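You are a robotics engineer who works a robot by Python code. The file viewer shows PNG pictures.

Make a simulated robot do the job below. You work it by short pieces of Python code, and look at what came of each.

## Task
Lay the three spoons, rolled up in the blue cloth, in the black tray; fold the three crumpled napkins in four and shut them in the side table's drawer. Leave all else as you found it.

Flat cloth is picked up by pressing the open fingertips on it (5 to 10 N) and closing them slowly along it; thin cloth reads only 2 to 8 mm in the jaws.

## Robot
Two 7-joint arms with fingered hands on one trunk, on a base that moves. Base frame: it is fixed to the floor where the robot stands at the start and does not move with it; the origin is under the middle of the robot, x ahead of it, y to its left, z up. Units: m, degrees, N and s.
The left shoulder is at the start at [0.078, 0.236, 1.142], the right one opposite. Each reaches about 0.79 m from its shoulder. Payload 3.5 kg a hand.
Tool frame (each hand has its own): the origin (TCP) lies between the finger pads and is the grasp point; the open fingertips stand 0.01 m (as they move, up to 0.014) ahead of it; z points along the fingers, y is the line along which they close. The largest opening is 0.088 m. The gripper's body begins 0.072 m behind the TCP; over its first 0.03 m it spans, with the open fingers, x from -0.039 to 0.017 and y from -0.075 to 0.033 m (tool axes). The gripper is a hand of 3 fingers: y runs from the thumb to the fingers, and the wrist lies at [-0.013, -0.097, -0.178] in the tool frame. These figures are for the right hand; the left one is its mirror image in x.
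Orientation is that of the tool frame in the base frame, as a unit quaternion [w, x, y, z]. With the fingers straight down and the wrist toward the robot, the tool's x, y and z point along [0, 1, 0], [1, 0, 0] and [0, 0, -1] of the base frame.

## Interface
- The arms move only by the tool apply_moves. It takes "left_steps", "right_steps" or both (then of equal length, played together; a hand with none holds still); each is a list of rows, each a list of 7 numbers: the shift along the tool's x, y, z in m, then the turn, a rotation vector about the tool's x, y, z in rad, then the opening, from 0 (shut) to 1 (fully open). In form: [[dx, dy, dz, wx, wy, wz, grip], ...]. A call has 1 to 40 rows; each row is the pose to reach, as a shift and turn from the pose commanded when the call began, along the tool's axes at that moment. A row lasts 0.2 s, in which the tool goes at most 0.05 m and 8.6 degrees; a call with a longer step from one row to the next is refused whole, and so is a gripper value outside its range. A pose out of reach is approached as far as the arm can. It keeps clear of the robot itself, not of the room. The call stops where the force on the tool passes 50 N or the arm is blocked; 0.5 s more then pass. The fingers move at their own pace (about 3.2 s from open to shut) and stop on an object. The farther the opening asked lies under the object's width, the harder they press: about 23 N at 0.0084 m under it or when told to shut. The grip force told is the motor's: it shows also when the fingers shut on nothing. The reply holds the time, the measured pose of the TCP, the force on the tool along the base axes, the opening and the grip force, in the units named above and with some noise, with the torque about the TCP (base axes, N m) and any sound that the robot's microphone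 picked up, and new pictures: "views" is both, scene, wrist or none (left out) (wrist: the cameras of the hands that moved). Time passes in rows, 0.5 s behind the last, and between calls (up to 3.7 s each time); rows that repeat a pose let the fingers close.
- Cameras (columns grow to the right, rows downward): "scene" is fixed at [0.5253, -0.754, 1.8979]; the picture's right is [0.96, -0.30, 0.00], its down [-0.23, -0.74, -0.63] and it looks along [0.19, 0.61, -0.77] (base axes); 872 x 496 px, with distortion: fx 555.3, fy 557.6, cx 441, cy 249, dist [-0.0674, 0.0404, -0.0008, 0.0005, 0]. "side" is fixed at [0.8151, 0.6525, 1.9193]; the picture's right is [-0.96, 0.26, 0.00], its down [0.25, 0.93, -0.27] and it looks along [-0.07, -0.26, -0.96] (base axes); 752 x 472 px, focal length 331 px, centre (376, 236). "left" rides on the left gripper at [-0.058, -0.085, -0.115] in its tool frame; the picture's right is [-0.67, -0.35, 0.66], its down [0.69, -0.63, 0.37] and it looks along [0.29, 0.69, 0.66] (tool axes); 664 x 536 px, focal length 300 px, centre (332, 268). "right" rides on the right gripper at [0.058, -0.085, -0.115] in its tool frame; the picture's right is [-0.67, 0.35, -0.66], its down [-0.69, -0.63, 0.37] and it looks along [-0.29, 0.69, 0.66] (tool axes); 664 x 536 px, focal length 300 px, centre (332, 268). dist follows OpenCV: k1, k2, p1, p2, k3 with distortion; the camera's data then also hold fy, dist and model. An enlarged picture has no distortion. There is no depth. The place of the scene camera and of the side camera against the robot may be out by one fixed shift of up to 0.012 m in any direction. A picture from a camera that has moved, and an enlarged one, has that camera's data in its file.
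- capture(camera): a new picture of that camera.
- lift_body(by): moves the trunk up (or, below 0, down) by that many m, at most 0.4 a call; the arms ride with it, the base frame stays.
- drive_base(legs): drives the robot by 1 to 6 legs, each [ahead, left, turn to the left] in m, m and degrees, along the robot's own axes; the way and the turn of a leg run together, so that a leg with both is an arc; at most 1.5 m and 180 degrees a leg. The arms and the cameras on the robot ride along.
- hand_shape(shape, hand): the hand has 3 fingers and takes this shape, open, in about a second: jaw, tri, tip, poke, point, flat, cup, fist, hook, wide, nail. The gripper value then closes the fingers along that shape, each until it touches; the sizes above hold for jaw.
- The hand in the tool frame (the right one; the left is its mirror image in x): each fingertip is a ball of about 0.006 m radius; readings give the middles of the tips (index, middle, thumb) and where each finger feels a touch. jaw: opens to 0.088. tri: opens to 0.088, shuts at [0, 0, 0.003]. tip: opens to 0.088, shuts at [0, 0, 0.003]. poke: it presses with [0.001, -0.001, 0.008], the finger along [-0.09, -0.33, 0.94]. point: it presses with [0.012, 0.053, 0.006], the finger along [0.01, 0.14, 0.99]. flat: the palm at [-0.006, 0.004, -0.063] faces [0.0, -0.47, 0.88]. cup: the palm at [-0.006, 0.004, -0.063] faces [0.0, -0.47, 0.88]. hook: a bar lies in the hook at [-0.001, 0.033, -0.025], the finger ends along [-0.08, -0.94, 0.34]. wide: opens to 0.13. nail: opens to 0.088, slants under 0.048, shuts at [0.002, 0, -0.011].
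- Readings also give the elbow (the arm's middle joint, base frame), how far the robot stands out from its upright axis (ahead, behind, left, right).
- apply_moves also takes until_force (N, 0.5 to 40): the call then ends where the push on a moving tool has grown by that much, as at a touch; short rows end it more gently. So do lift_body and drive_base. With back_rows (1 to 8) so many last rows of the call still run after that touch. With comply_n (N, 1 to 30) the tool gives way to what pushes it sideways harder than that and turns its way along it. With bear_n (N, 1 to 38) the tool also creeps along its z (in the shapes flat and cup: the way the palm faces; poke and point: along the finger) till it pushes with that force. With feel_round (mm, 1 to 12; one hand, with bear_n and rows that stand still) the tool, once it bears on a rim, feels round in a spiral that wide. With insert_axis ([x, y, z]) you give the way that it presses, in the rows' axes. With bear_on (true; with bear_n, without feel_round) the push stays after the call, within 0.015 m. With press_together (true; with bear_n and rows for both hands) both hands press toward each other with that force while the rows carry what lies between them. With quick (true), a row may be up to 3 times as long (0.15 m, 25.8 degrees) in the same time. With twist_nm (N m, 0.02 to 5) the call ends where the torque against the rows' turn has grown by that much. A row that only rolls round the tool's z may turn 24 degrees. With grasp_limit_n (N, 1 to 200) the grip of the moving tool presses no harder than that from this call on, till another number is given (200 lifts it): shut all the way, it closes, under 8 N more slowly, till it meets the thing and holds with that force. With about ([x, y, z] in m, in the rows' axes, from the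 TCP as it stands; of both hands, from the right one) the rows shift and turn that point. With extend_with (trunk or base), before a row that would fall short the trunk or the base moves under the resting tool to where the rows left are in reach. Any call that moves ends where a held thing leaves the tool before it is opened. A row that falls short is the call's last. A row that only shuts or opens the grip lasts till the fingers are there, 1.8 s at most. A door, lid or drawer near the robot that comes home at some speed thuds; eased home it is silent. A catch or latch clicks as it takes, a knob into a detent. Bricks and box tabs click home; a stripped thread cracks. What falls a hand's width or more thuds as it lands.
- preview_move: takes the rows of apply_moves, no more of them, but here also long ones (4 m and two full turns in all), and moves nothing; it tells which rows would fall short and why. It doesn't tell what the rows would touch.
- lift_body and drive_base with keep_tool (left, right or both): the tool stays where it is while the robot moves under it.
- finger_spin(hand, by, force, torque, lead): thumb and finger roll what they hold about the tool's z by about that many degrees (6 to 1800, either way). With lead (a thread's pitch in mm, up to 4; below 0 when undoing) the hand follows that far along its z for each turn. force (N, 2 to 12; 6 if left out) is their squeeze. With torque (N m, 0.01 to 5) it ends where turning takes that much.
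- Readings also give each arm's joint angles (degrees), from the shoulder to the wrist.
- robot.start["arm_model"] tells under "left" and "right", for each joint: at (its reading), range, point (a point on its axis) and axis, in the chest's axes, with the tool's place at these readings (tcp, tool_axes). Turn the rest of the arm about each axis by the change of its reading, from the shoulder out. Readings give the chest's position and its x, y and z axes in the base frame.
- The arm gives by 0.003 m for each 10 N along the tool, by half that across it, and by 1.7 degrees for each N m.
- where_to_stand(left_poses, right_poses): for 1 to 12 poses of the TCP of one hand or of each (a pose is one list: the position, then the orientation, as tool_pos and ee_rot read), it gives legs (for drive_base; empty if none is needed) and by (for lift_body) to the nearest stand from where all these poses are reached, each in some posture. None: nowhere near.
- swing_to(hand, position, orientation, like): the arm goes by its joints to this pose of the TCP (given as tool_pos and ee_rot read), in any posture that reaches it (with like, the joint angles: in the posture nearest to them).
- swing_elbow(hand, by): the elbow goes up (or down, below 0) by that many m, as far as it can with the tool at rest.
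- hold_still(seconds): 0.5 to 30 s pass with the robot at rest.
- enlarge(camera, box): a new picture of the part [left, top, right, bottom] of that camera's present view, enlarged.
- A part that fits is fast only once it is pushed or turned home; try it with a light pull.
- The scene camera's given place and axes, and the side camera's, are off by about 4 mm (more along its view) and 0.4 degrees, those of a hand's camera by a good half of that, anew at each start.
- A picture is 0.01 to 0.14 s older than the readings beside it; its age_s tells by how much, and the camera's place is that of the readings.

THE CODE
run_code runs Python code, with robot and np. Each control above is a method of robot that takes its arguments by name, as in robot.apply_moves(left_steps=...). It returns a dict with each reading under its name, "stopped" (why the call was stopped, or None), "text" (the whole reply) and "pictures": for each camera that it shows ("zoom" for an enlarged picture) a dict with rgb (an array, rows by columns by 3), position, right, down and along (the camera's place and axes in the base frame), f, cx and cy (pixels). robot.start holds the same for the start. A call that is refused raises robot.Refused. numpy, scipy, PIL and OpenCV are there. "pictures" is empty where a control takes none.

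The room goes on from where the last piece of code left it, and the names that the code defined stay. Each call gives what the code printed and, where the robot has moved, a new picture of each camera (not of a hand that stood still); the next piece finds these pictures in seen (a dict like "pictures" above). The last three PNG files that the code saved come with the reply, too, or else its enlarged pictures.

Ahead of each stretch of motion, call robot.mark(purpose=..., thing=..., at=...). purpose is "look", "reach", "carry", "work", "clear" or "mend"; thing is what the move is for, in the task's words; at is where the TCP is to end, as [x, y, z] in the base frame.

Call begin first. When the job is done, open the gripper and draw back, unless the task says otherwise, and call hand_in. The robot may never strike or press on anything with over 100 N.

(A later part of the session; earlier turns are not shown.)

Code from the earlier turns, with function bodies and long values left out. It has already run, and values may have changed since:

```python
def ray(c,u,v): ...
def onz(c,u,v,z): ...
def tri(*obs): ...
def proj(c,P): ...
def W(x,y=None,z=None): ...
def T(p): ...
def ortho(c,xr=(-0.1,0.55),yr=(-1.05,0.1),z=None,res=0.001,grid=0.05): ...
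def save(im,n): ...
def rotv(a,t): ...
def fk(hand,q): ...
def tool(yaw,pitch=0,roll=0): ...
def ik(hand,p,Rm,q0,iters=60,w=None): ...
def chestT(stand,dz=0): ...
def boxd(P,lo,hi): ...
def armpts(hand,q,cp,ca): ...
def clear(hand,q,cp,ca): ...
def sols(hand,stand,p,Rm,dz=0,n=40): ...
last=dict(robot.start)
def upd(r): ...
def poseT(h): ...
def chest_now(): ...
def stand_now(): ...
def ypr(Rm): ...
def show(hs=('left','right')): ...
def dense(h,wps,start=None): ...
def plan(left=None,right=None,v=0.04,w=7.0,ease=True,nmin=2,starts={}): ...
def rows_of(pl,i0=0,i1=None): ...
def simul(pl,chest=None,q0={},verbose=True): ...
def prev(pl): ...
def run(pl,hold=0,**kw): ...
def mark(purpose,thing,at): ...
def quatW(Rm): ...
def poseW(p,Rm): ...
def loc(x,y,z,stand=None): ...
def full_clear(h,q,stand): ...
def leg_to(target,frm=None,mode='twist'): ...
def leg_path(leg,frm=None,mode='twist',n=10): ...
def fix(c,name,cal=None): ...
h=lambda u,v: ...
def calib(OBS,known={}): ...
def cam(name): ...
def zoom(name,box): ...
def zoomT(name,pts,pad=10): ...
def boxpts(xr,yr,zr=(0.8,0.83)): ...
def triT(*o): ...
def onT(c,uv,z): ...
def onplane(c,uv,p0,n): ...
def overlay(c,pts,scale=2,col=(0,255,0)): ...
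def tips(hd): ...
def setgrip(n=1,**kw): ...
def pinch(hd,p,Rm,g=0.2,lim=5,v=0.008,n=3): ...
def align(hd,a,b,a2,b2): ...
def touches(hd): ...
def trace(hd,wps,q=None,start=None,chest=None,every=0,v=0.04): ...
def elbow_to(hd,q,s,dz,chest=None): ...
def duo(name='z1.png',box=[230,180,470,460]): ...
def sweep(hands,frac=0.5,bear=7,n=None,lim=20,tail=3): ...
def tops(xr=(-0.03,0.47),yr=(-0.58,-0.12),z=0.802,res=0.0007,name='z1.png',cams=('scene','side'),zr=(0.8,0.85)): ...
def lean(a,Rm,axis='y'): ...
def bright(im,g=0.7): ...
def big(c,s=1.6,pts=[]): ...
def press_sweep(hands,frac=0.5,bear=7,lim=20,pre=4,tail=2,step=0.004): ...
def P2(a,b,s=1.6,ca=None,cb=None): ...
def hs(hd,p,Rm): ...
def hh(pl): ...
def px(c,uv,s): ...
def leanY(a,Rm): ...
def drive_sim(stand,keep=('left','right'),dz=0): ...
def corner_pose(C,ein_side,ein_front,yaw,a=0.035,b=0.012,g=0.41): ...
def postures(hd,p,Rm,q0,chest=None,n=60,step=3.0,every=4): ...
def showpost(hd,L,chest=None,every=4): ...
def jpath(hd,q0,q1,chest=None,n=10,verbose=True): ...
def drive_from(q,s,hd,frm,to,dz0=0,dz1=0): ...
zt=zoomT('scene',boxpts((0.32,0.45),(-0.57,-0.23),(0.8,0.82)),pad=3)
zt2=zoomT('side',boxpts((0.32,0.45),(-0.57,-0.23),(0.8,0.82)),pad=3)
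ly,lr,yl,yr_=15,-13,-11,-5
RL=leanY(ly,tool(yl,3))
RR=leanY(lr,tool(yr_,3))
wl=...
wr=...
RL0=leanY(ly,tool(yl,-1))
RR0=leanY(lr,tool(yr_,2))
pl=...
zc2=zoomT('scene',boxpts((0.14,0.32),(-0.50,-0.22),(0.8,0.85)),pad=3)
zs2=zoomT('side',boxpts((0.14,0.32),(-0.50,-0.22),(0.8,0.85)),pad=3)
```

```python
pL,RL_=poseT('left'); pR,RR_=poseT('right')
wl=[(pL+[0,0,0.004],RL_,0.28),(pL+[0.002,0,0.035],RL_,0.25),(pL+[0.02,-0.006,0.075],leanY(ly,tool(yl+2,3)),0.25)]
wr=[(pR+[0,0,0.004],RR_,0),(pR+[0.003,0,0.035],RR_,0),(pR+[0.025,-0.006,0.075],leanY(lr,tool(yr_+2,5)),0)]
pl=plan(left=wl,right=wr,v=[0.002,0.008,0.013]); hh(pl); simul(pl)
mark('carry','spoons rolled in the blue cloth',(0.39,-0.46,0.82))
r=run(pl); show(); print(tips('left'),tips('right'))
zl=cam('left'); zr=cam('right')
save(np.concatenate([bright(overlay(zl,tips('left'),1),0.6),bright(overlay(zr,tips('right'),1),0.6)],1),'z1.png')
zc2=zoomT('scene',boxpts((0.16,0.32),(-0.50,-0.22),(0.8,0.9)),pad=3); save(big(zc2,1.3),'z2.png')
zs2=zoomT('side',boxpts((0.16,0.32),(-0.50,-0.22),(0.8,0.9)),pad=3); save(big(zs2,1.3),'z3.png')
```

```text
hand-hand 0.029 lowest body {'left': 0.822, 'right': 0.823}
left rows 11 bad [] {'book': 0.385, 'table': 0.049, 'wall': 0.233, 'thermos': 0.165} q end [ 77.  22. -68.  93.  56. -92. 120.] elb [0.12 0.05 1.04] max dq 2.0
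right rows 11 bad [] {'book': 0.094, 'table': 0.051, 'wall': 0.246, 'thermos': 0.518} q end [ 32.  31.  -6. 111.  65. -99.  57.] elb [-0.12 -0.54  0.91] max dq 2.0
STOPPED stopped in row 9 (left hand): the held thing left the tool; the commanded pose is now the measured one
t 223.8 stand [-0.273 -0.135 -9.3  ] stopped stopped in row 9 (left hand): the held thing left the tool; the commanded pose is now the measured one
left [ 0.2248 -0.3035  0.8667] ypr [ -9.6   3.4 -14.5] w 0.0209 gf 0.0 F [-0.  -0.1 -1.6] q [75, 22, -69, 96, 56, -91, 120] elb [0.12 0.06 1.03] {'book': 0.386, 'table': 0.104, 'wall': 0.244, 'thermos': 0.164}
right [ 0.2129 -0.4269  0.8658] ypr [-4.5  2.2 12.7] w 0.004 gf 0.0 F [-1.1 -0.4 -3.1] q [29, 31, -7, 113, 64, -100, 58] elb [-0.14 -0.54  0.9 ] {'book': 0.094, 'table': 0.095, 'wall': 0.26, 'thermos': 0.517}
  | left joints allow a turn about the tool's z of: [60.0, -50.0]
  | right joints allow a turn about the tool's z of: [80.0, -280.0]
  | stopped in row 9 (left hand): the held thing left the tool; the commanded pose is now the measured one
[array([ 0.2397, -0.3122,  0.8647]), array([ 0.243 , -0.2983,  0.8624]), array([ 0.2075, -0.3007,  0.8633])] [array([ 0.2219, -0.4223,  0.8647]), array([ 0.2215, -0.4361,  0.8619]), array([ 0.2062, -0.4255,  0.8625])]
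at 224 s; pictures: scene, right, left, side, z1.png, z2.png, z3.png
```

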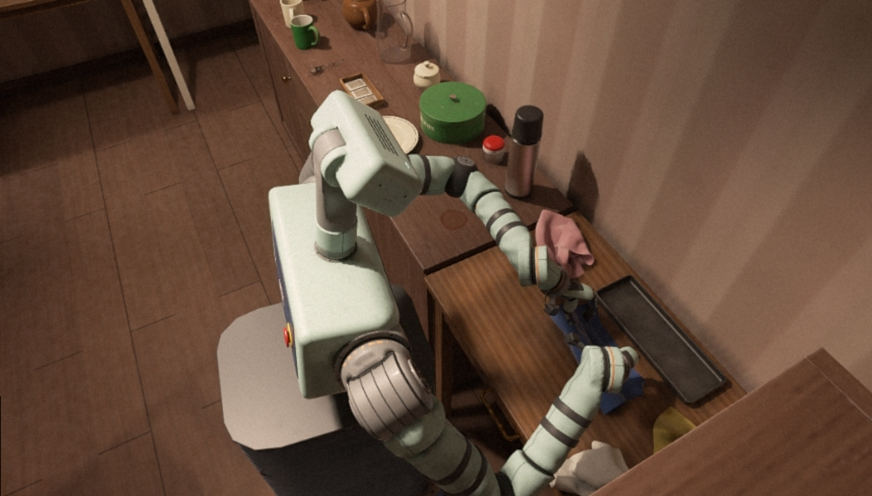

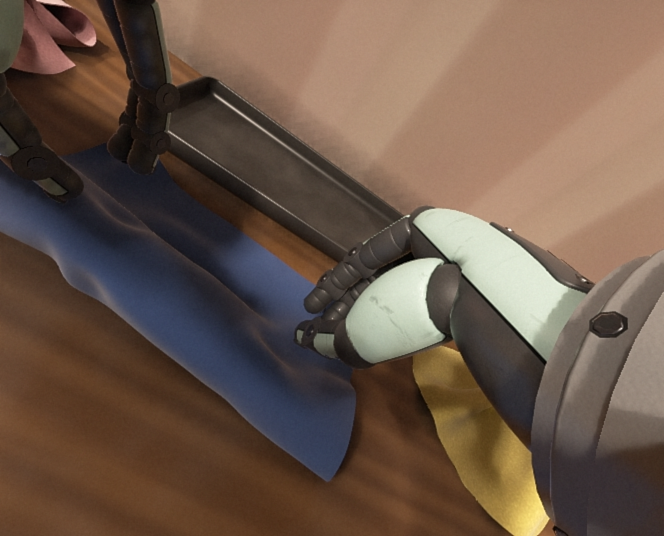

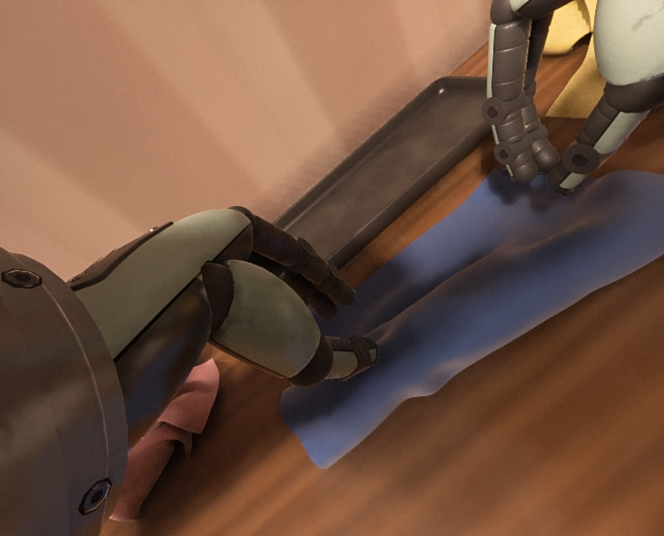

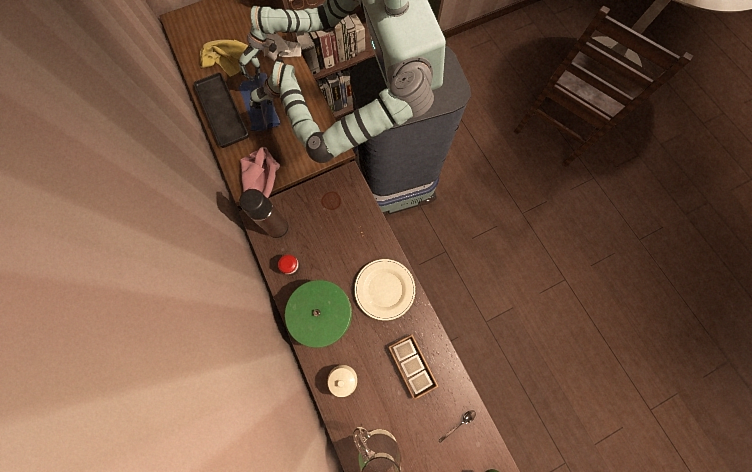

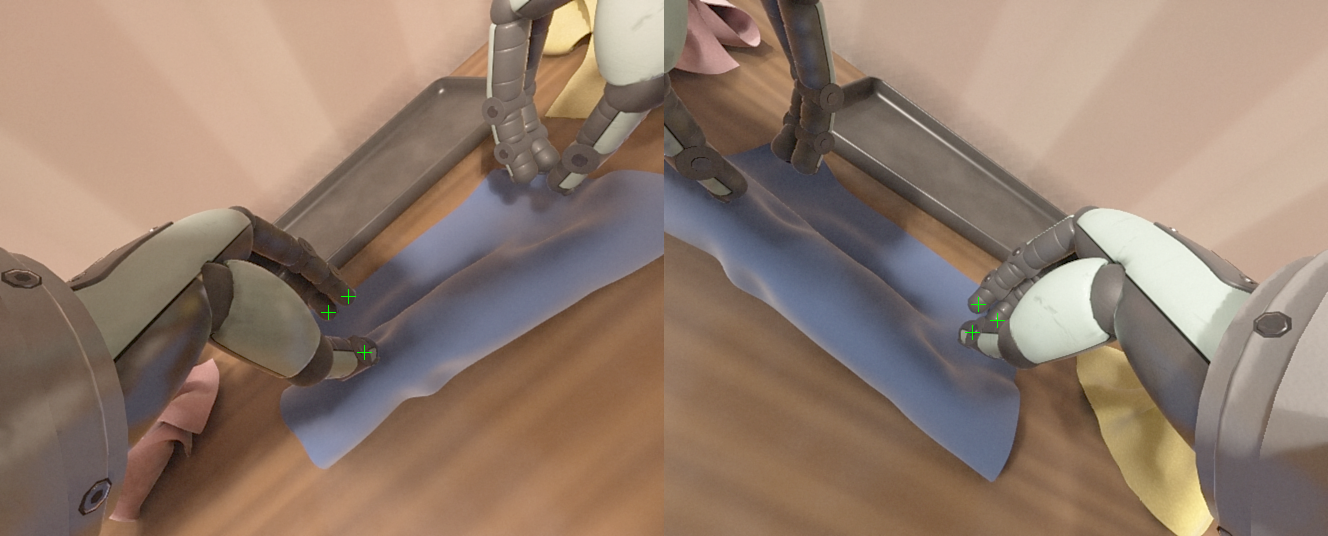

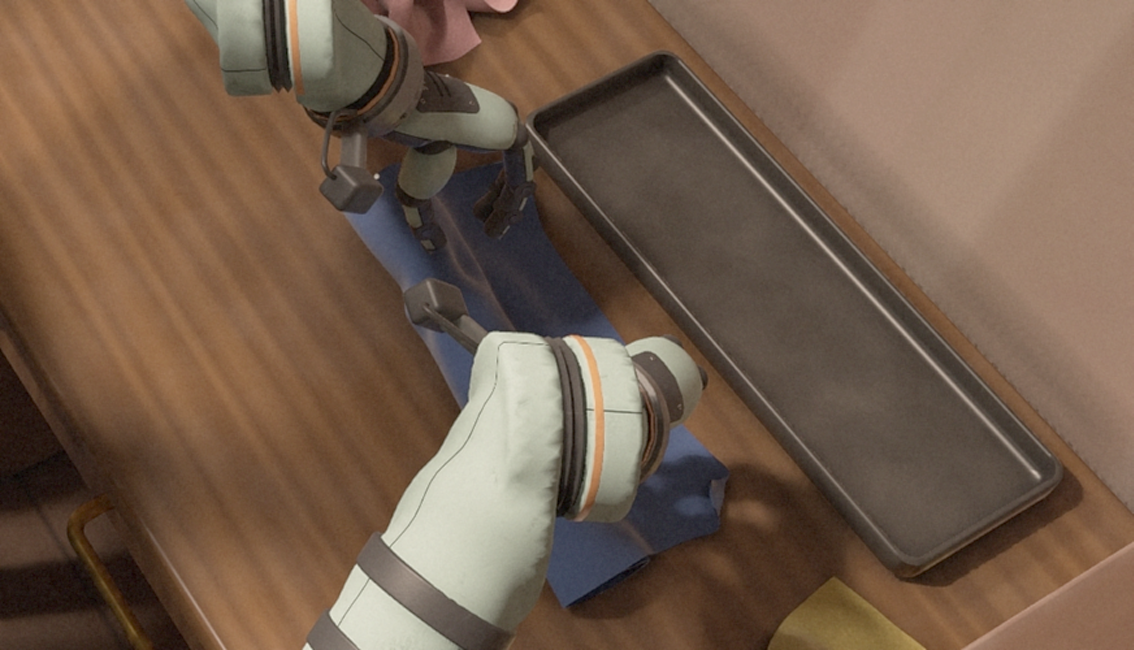

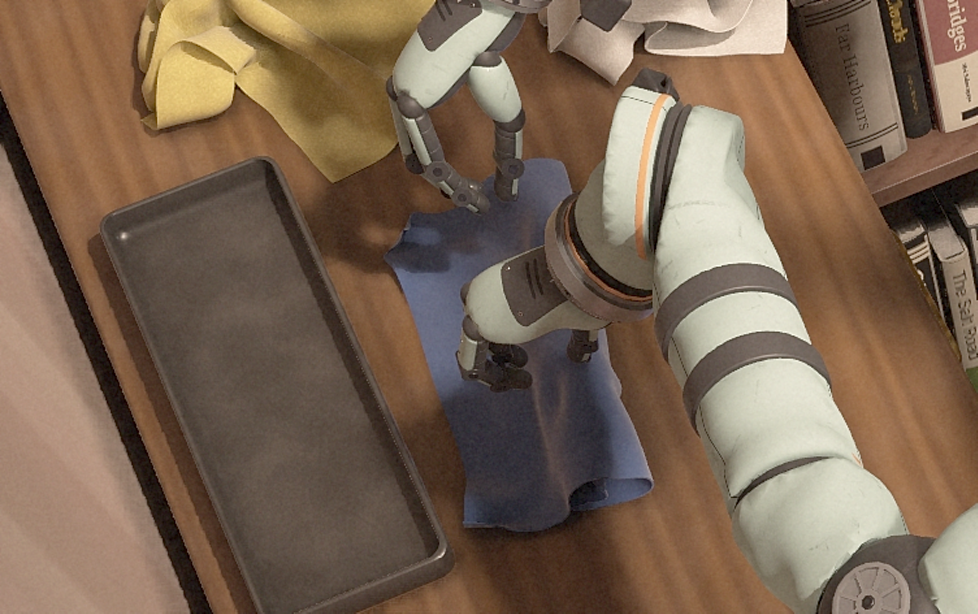

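```python
print(last['text'][-400:])
a=zoom('left',[260,130,664,500]); b=zoom('right',[0,100,420,500])
save(np.concatenate([ortho(c,(0.14,0.33),(-0.51,-0.21),z=0.812,res=0.0005) for c in (zc2,zs2,b,a)],1),'z3.png')
e1=zoomT('side',boxpts((0.18,0.26),(-0.27,-0.23),(0.8,0.83)),pad=3); e2=zoomT('scene',boxpts((0.16,0.25),(-0.50,-0.46),(0.8,0.83)),pad=3)
save(bright(e1['rgb'],0.5),'z1.png'); save(bright(e2['rgb'],0.5),'z2.png')
```

```text
bout the tool's z of: [80.0, -280.0]
trunk travel left (down, up): [-0.212, 0.242]
robot x, y, heading: [0.4758, -0.1647, 1.7]
stands out: [0.57, 0.25, 0.32, 0.45]
chest position: [0.4941, -0.168, 1.1347]
chest axes: [[0.9868, 0.0334, -0.1585], [-0.0337, 0.9994, 0.0009], [0.1585, 0.0044, 0.9874]]
stopped in row 9 (left hand): the held thing left the tool; the commanded pose is now the measured one
at 224 s; pictures: z1.png, z2.png
```

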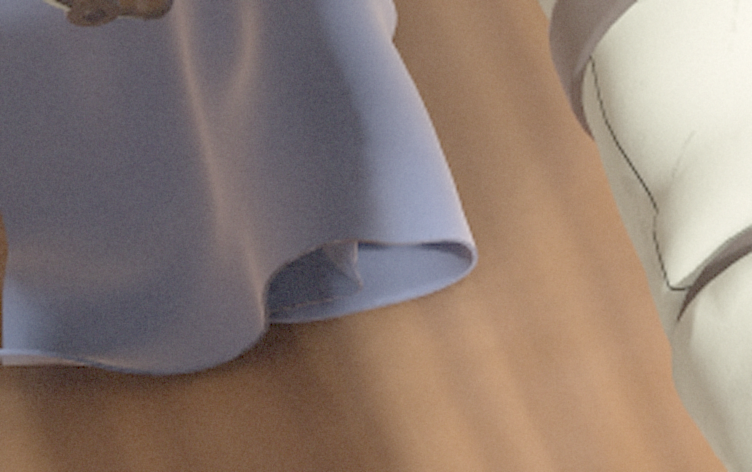

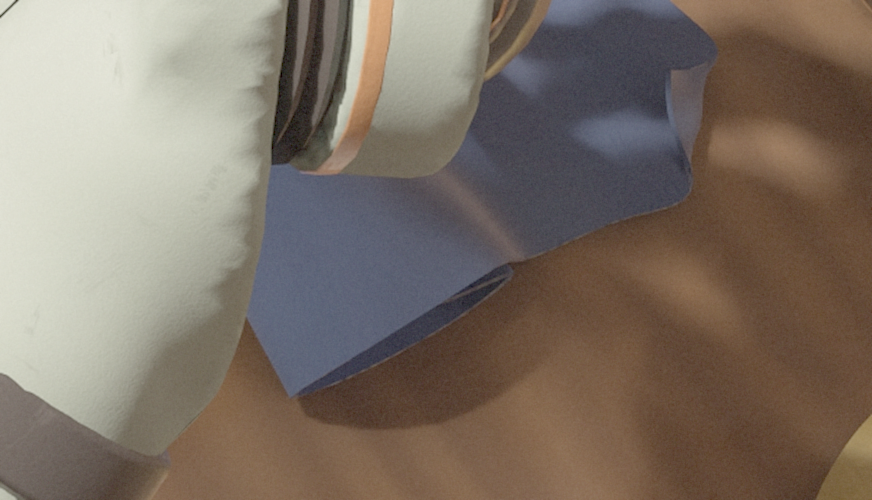

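View z3.png

```text
The path z3.png is not an absolute path, it should start with `/`. Maybe you meant /z3.png?
```

```python
ims=[ortho(c,(0.14,0.33),(-0.51,-0.21),z=0.812,res=0.0005) for c in (zc2,zs2,b,a)]
save(bright(np.concatenate([np.concatenate(ims[:2],1),np.concatenate(ims[2:],1)],0),0.7),'z1.png')
```

```text
at 224 s; pictures: z1.png
```

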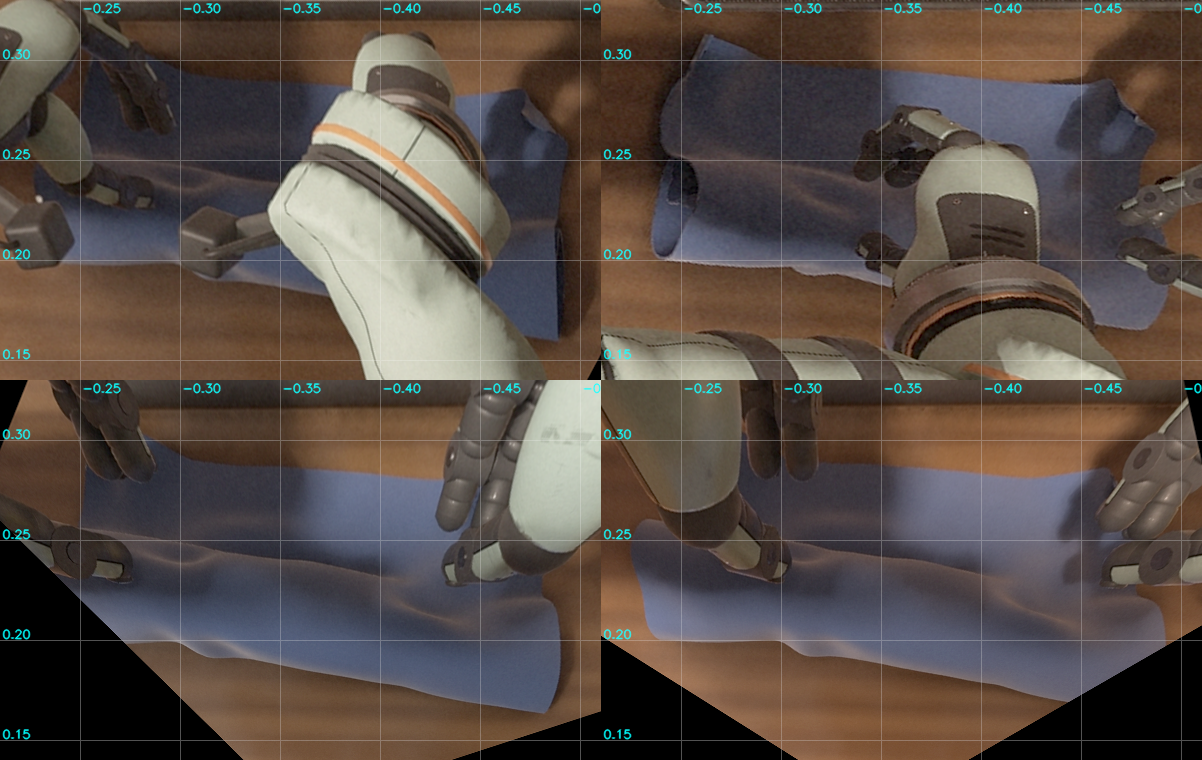

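```python
ly,lr,yl,yr_=8,-8,-12,-6
RL=leanY(ly,tool(yl,-1.5)); RR=leanY(lr,tool(yr_,1))
wl=[((0.226,-0.275,0.862),leanY(11,tool(yl,0)),0.5),((0.2255,-0.254,0.845),RL,0.70),((0.2255,-0.253,0.8135),RL,0.70)]
wr=[((0.21,-0.405,0.862),leanY(-10,tool(yr_,1)),0.38),((0.207,-0.39,0.845),RR,0.70),((0.207,-0.39,0.8135),RR,0.70)]
pl=plan(left=wl,right=wr,v=[0.007,0.005,0.009]); hh(pl); simul(pl); print(pl['right'][2].round(2), pl['right'][0][:,2].round(3))
```

```text
hand-hand 0.019 lowest body {'left': 0.824, 'right': 0.824}
left rows 15 bad [] {'book': 0.386, 'table': 0.053, 'wall': 0.237, 'thermos': 0.154} q end [ 71.  27. -73.  95.  55. -88. 113.] elb [0.11 0.09 1.02] max dq 1.0
right rows 15 bad [] {'book': 0.095, 'table': 0.053, 'wall': 0.256, 'thermos': 0.473} q end [ 28.  27. -16. 110.  51. -97.  62.] elb [-0.14 -0.52  0.88] max dq 2.0
[0.   0.04 0.11 0.2  0.29 0.38 0.44 0.49 0.55 0.61 0.66 0.7  0.7  0.7  0.7  0.7 ] [0.866 0.866 0.865 0.864 0.863 0.862 0.86  0.858 0.855 0.852 0.848 0.843 0.836 0.827 0.818 0.814]
at 224 s; pictures: none, as the robot has not moved
```

```python
ly,lr,yl,yr_=10,-10,-12,-6
RL=leanY(ly,tool(yl,-2)); RR=leanY(lr,tool(yr_,1))
wl=[((0.226,-0.275,0.862),leanY(12,tool(yl,0)),0.5),((0.2255,-0.254,0.845),RL,0.70),((0.2255,-0.253,0.8135),RL,0.70)]
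wr=[((0.21,-0.405,0.862),leanY(-11,tool(yr_,1)),0.38),((0.208,-0.39,0.845),RR,0.70),((0.208,-0.39,0.8135),RR,0.70)]
pl=plan(left=wl,right=wr,v=[0.007,0.006,0.009]); hh(pl)
mark('mend','spoons rolled in the blue cloth',wl[-1][0])
r=run(pl)
r=press_sweep(['left','right'],frac=0.0,bear=5,lim=20,step=0.006,tail=3)
show(); print(tips('left'),tips('right'))
duo('z1.png',[180,150,560,530])
zc2=zoomT('scene',boxpts((0.14,0.32),(-0.50,-0.22),(0.8,0.85)),pad=3); save(big(zc2,1.3),'z2.png')
zs2=zoomT('side',boxpts((0.14,0.32),(-0.50,-0.22),(0.8,0.85)),pad=3); save(big(zs2,1.3),'z3.png')
```

```text
hand-hand 0.028 lowest body {'left': 0.824, 'right': 0.824}
[('left', array([ 0.2251, -0.2526,  0.8118]), [0.1, -1.3, 5.5]), ('right', array([ 0.2075, -0.3889,  0.8115]), [-0.3, -1.9, 4.3])]
t 235.6 stand [-0.273 -0.135 -9.3  ] stopped None
left [ 0.2257 -0.2535  0.8099] ypr [-12.2   0.3  -9.8] w 0.0083 gf 20.5 F [-0.4 -1.5  5.8] q [69, 27, -72, 96, 54, -86, 112] elb [0.11 0.09 1.01] {'book': 0.428, 'table': 0.052, 'wall': 0.239, 'thermos': 0.164}
right [ 0.2079 -0.3881  0.8095] ypr [-6.   0.1  9.7] w 0.0086 gf 20.3 F [-0.4  0.3  5.2] q [27, 26, -16, 110, 52, -95, 61] elb [-0.14 -0.52  0.88] {'book': 0.12, 'table': 0.051, 'wall': 0.261, 'thermos': 0.475}
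  | right_touch: [-, -, [0.0013, -0.002, -0.0098]]
  | left joints allow a turn about the tool's z of: [50.0, -70.0]
  | right joints allow a turn about the tool's z of: [80.0, -280.0]
[array([ 0.2333, -0.2607,  0.808 ]), array([ 0.2366, -0.2472,  0.8073]), array([ 0.2212, -0.2531,  0.8088])] [array([ 0.2174, -0.3797,  0.8082]), array([ 0.2169, -0.3978,  0.8075]), array([ 0.2042, -0.3857,  0.8095])]
at 236 s; pictures: scene, right, left, side, z1.png, z2.png, z3.png
```

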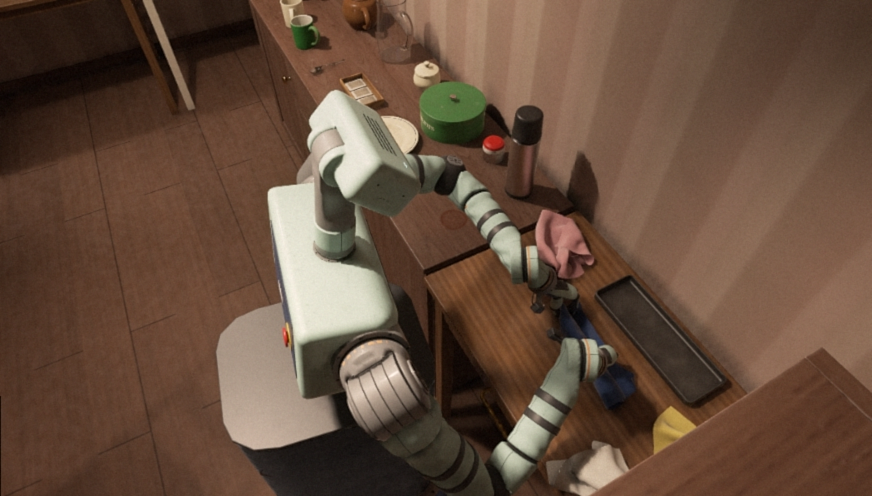

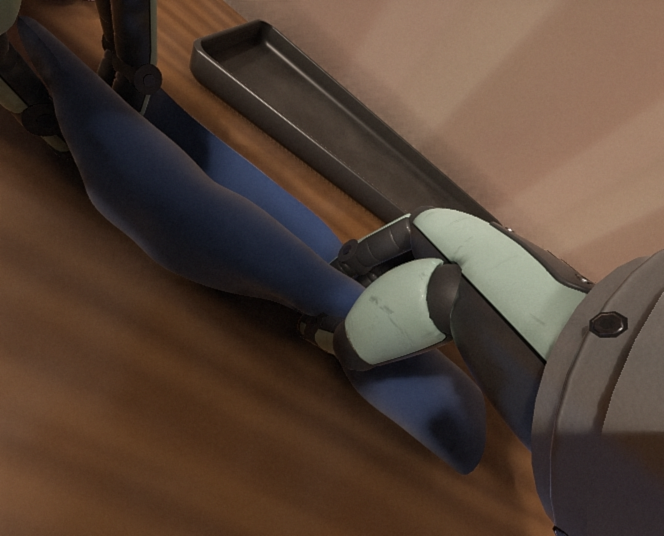

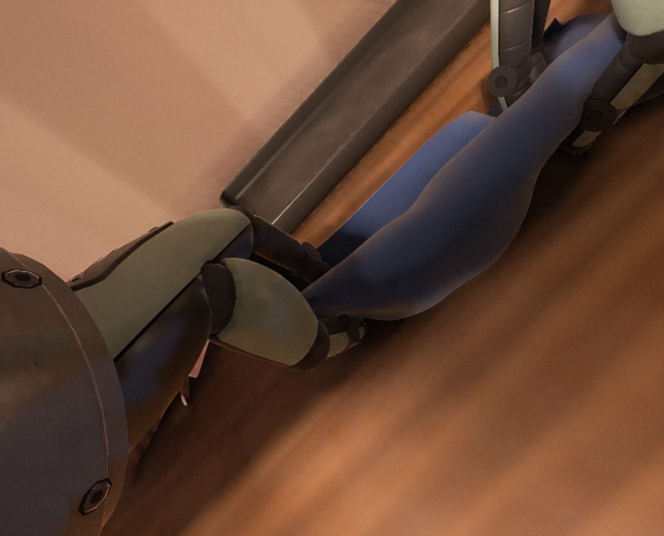

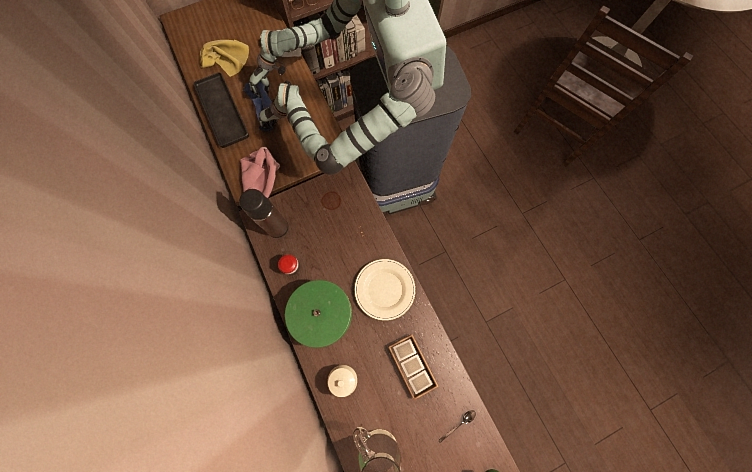

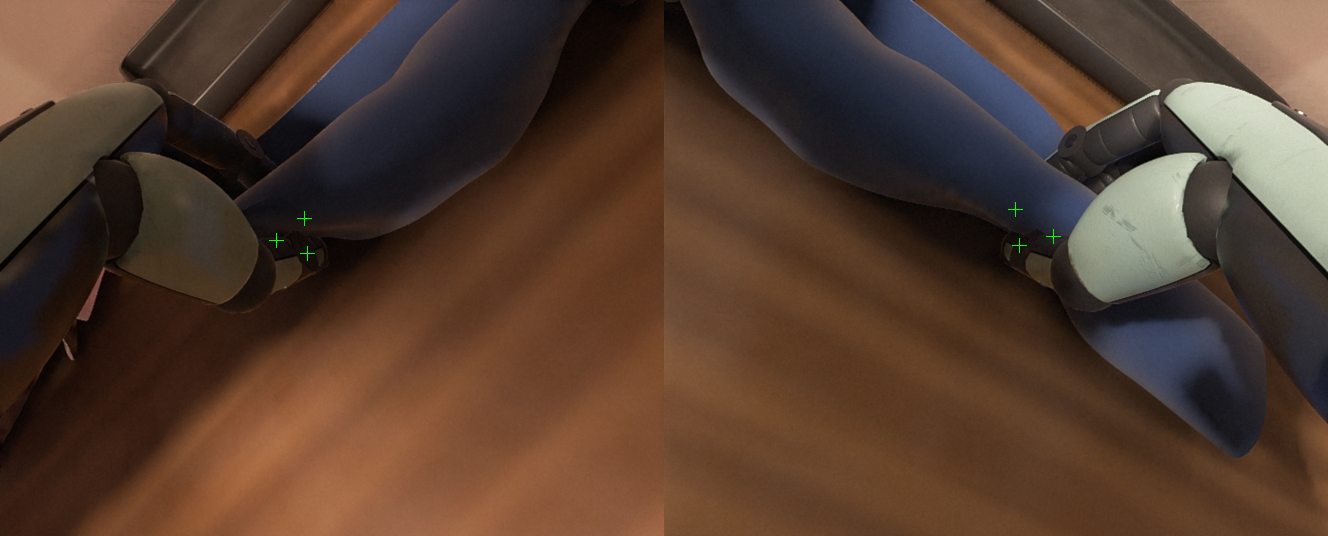

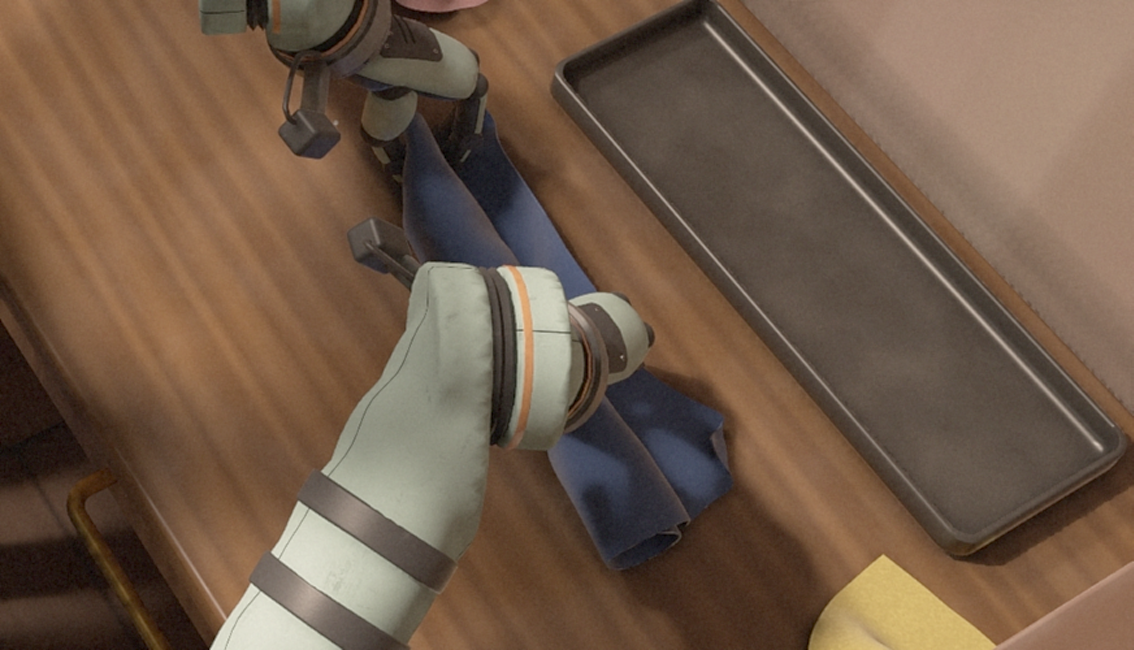

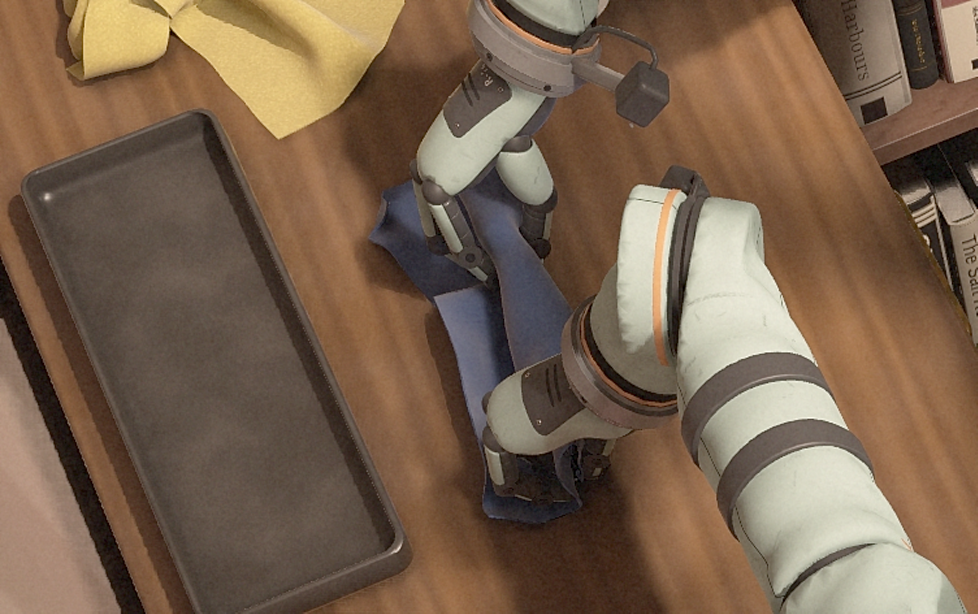

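```python
pL,RL_=poseT('left'); pR,RR_=poseT('right')
wl=[(pL+[0,0,0.008],RL_,0),(pL+[0.002,0,0.035],RL_,0),(pL+[0.015,-0.008,0.072],leanY(ly,tool(yl+2,2)),0)]
wr=[(pR+[0,0,0.008],RR_,0),(pR+[0.003,0,0.035],RR_,0),(pR+[0.02,-0.009,0.072],leanY(lr,tool(yr_+2,4)),0)]
pl=plan(left=wl,right=wr,v=[0.004,0.008,0.013]); hh(pl); simul(pl)
mark('carry','spoons rolled in the blue cloth',(0.39,-0.425,0.82))
r=run(pl,grasp_limit_n=15); show(); print(tips('left'),tips('right'))
zl=cam('left'); zr=cam('right')
save(np.concatenate([bright(overlay(zl,tips('left'),1),0.6),bright(overlay(zr,tips('right'),1),0.6)],1),'z1.png')
zc2=zoomT('scene',boxpts((0.16,0.32),(-0.50,-0.22),(0.8,0.9)),pad=3); save(big(zc2,1.3),'z2.png')
zs2=zoomT('side',boxpts((0.16,0.32),(-0.50,-0.22),(0.8,0.9)),pad=3); save(big(zs2,1.3),'z3.png')
```

```text
hand-hand 0.026 lowest body {'left': 0.82, 'right': 0.82}
left rows 11 bad [] {'book': 0.421, 'table': 0.048, 'wall': 0.227, 'thermos': 0.153} q end [ 75.  28. -68.  98.  60. -95. 117.] elb [0.12 0.09 1.04] max dq 2.0
right rows 11 bad [] {'book': 0.11, 'table': 0.048, 'wall': 0.243, 'thermos': 0.473} q end [  34.   28.  -12.  111.   60. -103.   63.] elb [-0.11 -0.52  0.9 ] max dq 2.0
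t 238.8 stand [-0.273 -0.135 -9.3  ] stopped None
left [ 0.2407 -0.2623  0.8778] ypr [-9.5  3.4 -9.8] w 0.0058 gf 15.2 F [-1.4 -2.3 -3.2] q [75, 28, -67, 99, 60, -96, 117] elb [0.12 0.09 1.04] {'book': 0.421, 'table': 0.117, 'wall': 0.229, 'thermos': 0.153}
right [ 0.2283 -0.3978  0.8788] ypr [-4.5  3.  10.4] w 0.0054 gf 15.1 F [-1.1  0.2 -3.7] q [34, 29, -12, 112, 60, -104, 64] elb [-0.11 -0.53  0.9 ] {'book': 0.108, 'table': 0.087, 'wall': 0.246, 'thermos': 0.481}
  | right_touch: [-, -, [0.0016, -0.0033, -0.0098]]
  | left joints allow a turn about the tool's z of: [60.0, -60.0]
  | right joints allow a turn about the tool's z of: [70.0, -290.0]
[array([ 0.2488, -0.2691,  0.8764]), array([ 0.2511, -0.255 ,  0.8746]), array([ 0.235 , -0.2636,  0.8753])] [array([ 0.2369, -0.3918,  0.8768]), array([ 0.2362, -0.4072,  0.8759]), array([ 0.2248, -0.3969,  0.8776])]
at 239 s; pictures: scene, right, left, side, z1.png, z2.png, z3.png
```

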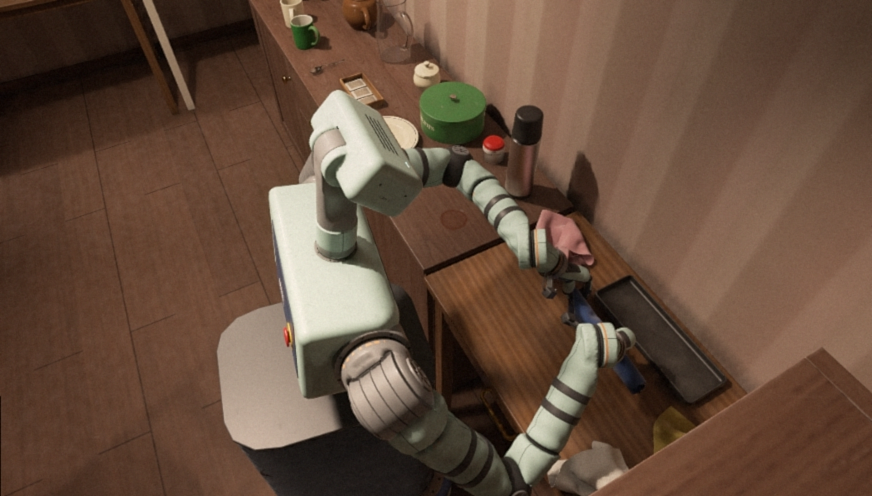

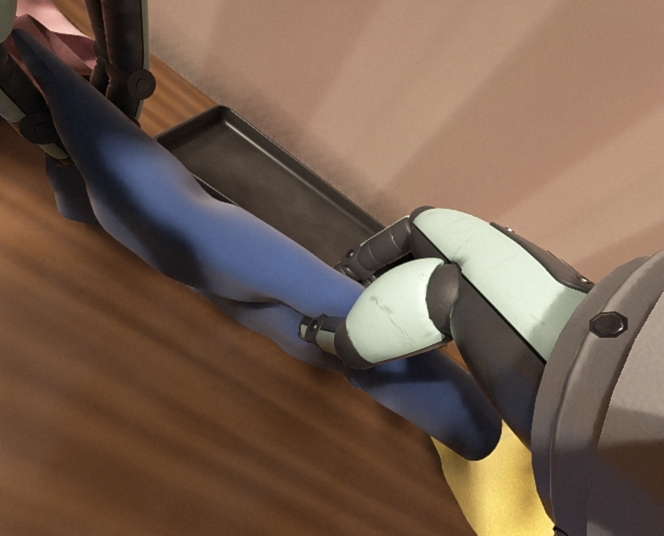

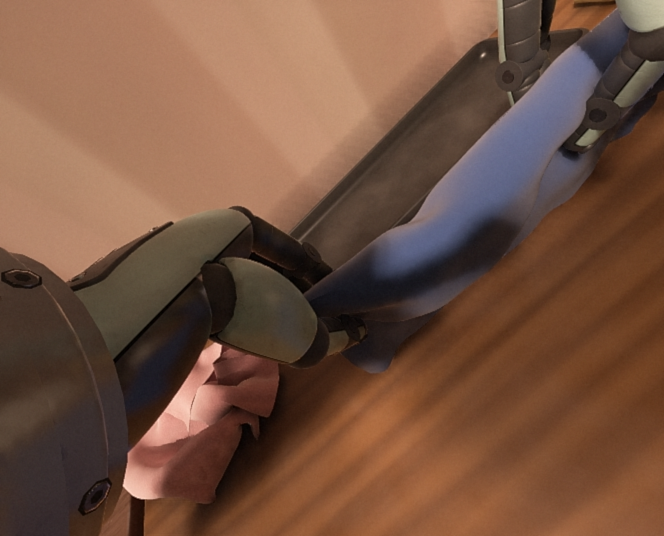

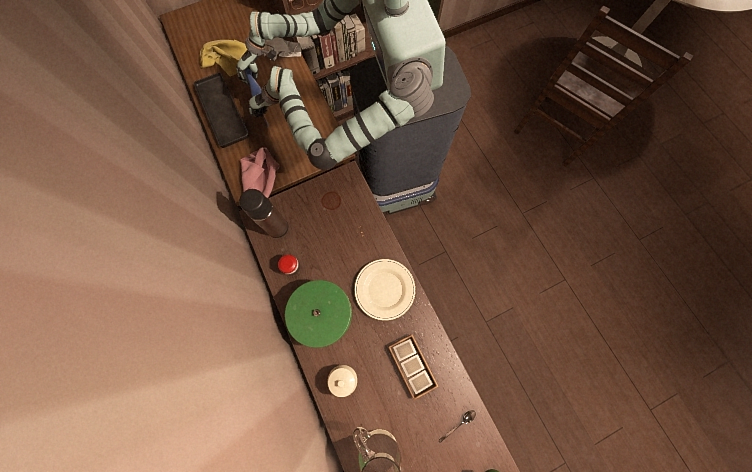

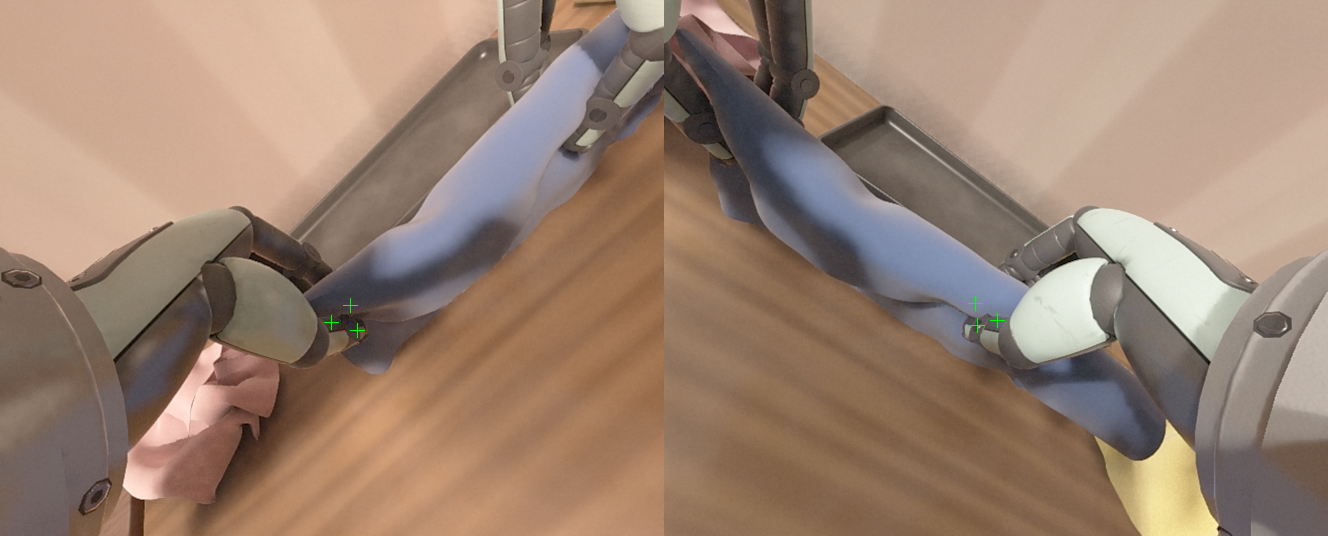

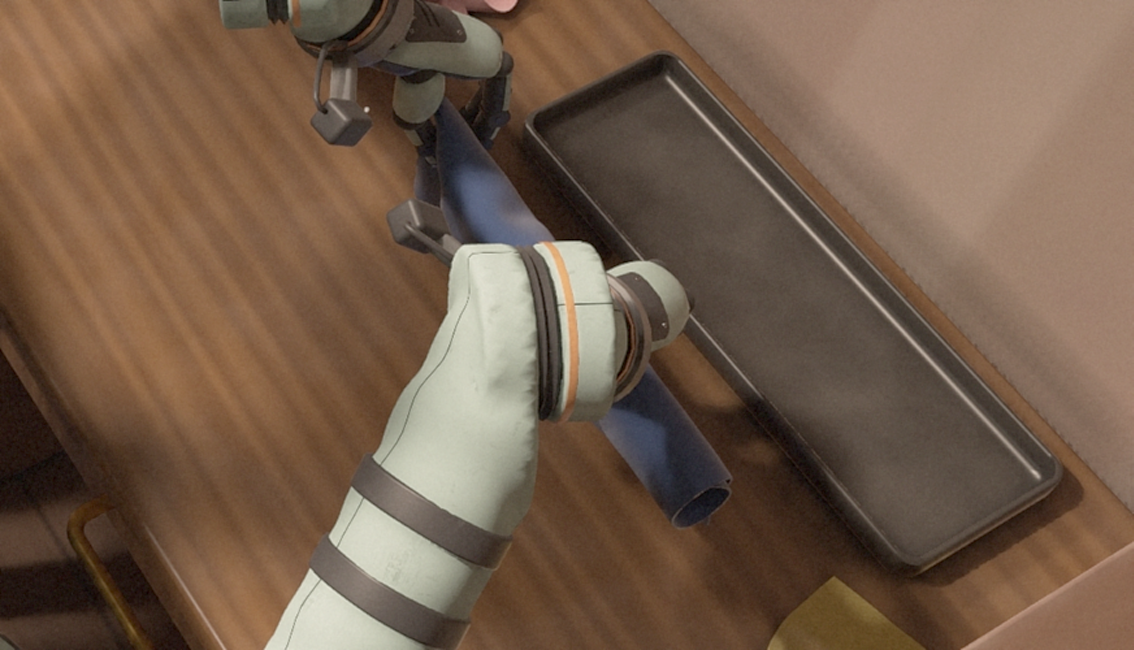

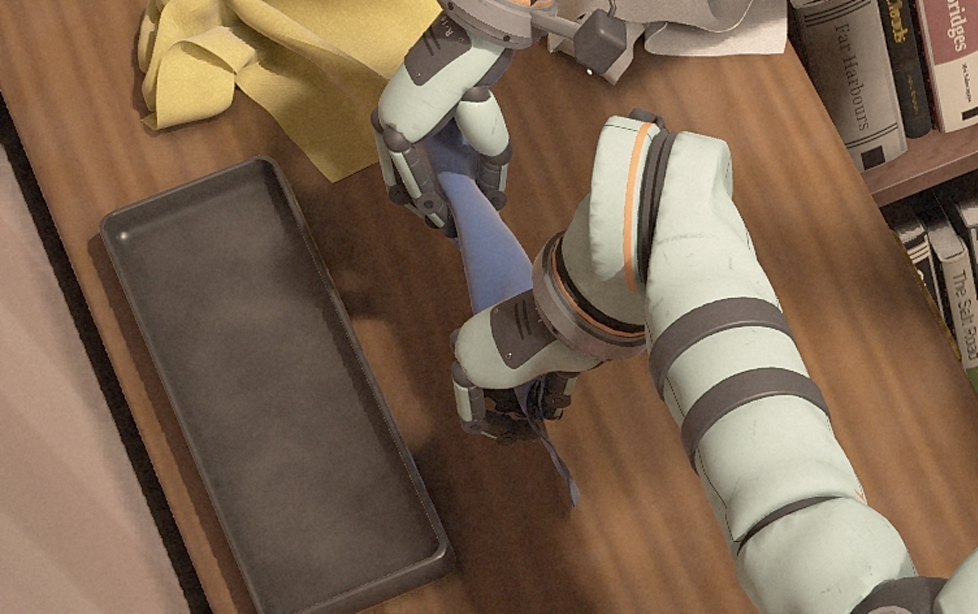

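```python
RLe=leanY(ly,tool(-6,8)); RRe=leanY(lr,tool(0,9))
wl=[((0.29,-0.280,0.868),leanY(ly,tool(-8,5)),0),((0.335,-0.289,0.850),RLe,0),((0.368,-0.292,0.831),RLe,0),((0.388,-0.292,0.8185),RLe,0)]
wr=[((0.284,-0.416,0.868),leanY(lr,tool(-2,6)),0),((0.334,-0.425,0.850),RRe,0),((0.368,-0.428,0.831),RRe,0),((0.389,-0.428,0.8185),RRe,0)]
pl=plan(left=wl,right=wr,v=[0.016,0.014,0.01,0.007]); hh(pl); simul(pl); rr=prev(pl)
```

```text
hand-hand 0.024 lowest body {'left': 0.823, 'right': 0.823}
left rows 17 bad [] {'book': 0.42, 'table': 0.051, 'wall': 0.089, 'thermos': 0.153} q end [ 80.  10. -71.  46.  46. -58.  94.] elb [ 0.11 -0.01  1.04] max dq 4.0
right rows 17 bad [] {'book': 0.108, 'table': 0.051, 'wall': 0.09, 'thermos': 0.472} q end [ 54.  23. -15.  60.  50. -61.  27.] elb [-0.02 -0.49  0.95] max dq 4.0
every row is in reach
left fingertips at the last pose, as now bent (base frame): [[1.164, -0.198, 0.818], [1.162, -0.182, 0.816], [1.15, -0.194, 0.816]]
right fingertips at the last pose, as now bent (base frame): [[1.189, -0.319, 0.818], [1.192, -0.334, 0.816], [1.178, -0.327, 0.817]]
at 239 s; pictures: scene, side
```

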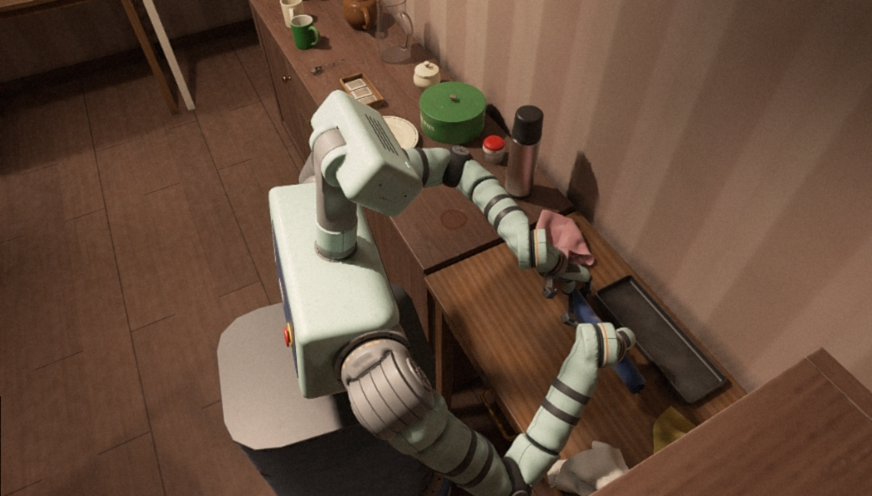

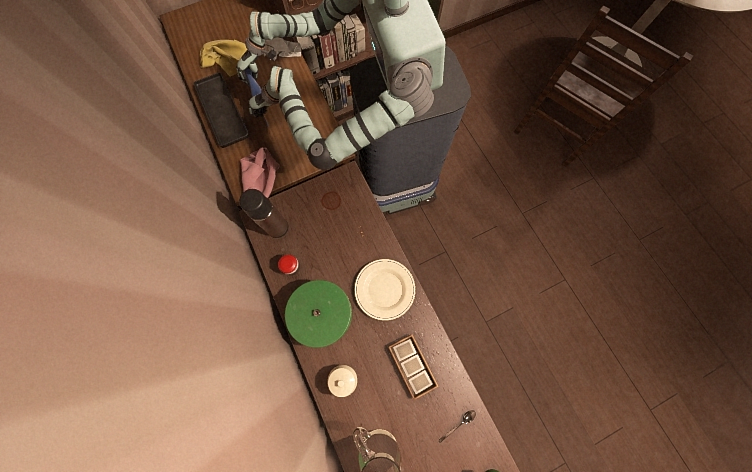

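```python
r=run(pl); show(); print(tips('left'),tips('right'))
zl=cam('left'); zr=cam('right')
save(np.concatenate([bright(overlay(zl,tips('left'),1),0.6),bright(overlay(zr,tips('right'),1),0.6)],1),'z1.png')
zc2=zoomT('scene',boxpts((0.3,0.45),(-0.57,-0.23),(0.8,0.85)),pad=3); save(big(zc2,1.3),'z2.png')
zs2=zoomT('side',boxpts((0.3,0.45),(-0.57,-0.23),(0.8,0.85)),pad=3); save(big(zs2,1.3),'z3.png')
```

```text
t 243.3 stand [-0.273 -0.135 -9.3  ] stopped None
left [ 0.3885 -0.2923  0.8189] ypr [ -4.5   9.  -10.1] w 0.0058 gf 15.6 F [-3.2 -3.   0.8] q [80, 11, -70, 49, 45, -60, 95] elb [ 0.11 -0.01  1.04] {'book': 0.464, 'table': 0.055, 'wall': 0.092, 'thermos': 0.199}
right [ 0.3889 -0.4292  0.8184] ypr [-1.9  9.   9.7] w 0.0054 gf 15.0 F [-1.1  0.2 -1.7] q [53, 23, -15, 62, 50, -62, 29] elb [-0.02 -0.49  0.95] {'book': 0.146, 'table': 0.055, 'wall': 0.093, 'thermos': 0.47}
  | right_touch: [-, -, [0.0009, -0.0027, -0.0107]]
  | left joints allow a turn about the tool's z of: [30.0, -30.0]
  | right joints allow a turn about the tool's z of: [80.0, -40.0]
[array([ 0.3974, -0.2991,  0.8182]), array([ 0.3985, -0.2841,  0.8165]), array([ 0.384, -0.293,  0.817])] [array([ 0.3974, -0.4228,  0.8172]), array([ 0.3975, -0.4382,  0.8166]), array([ 0.3856, -0.4284,  0.8168])]
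at 243 s; pictures: scene, right, left, side, z1.png, z2.png, z3.png
```

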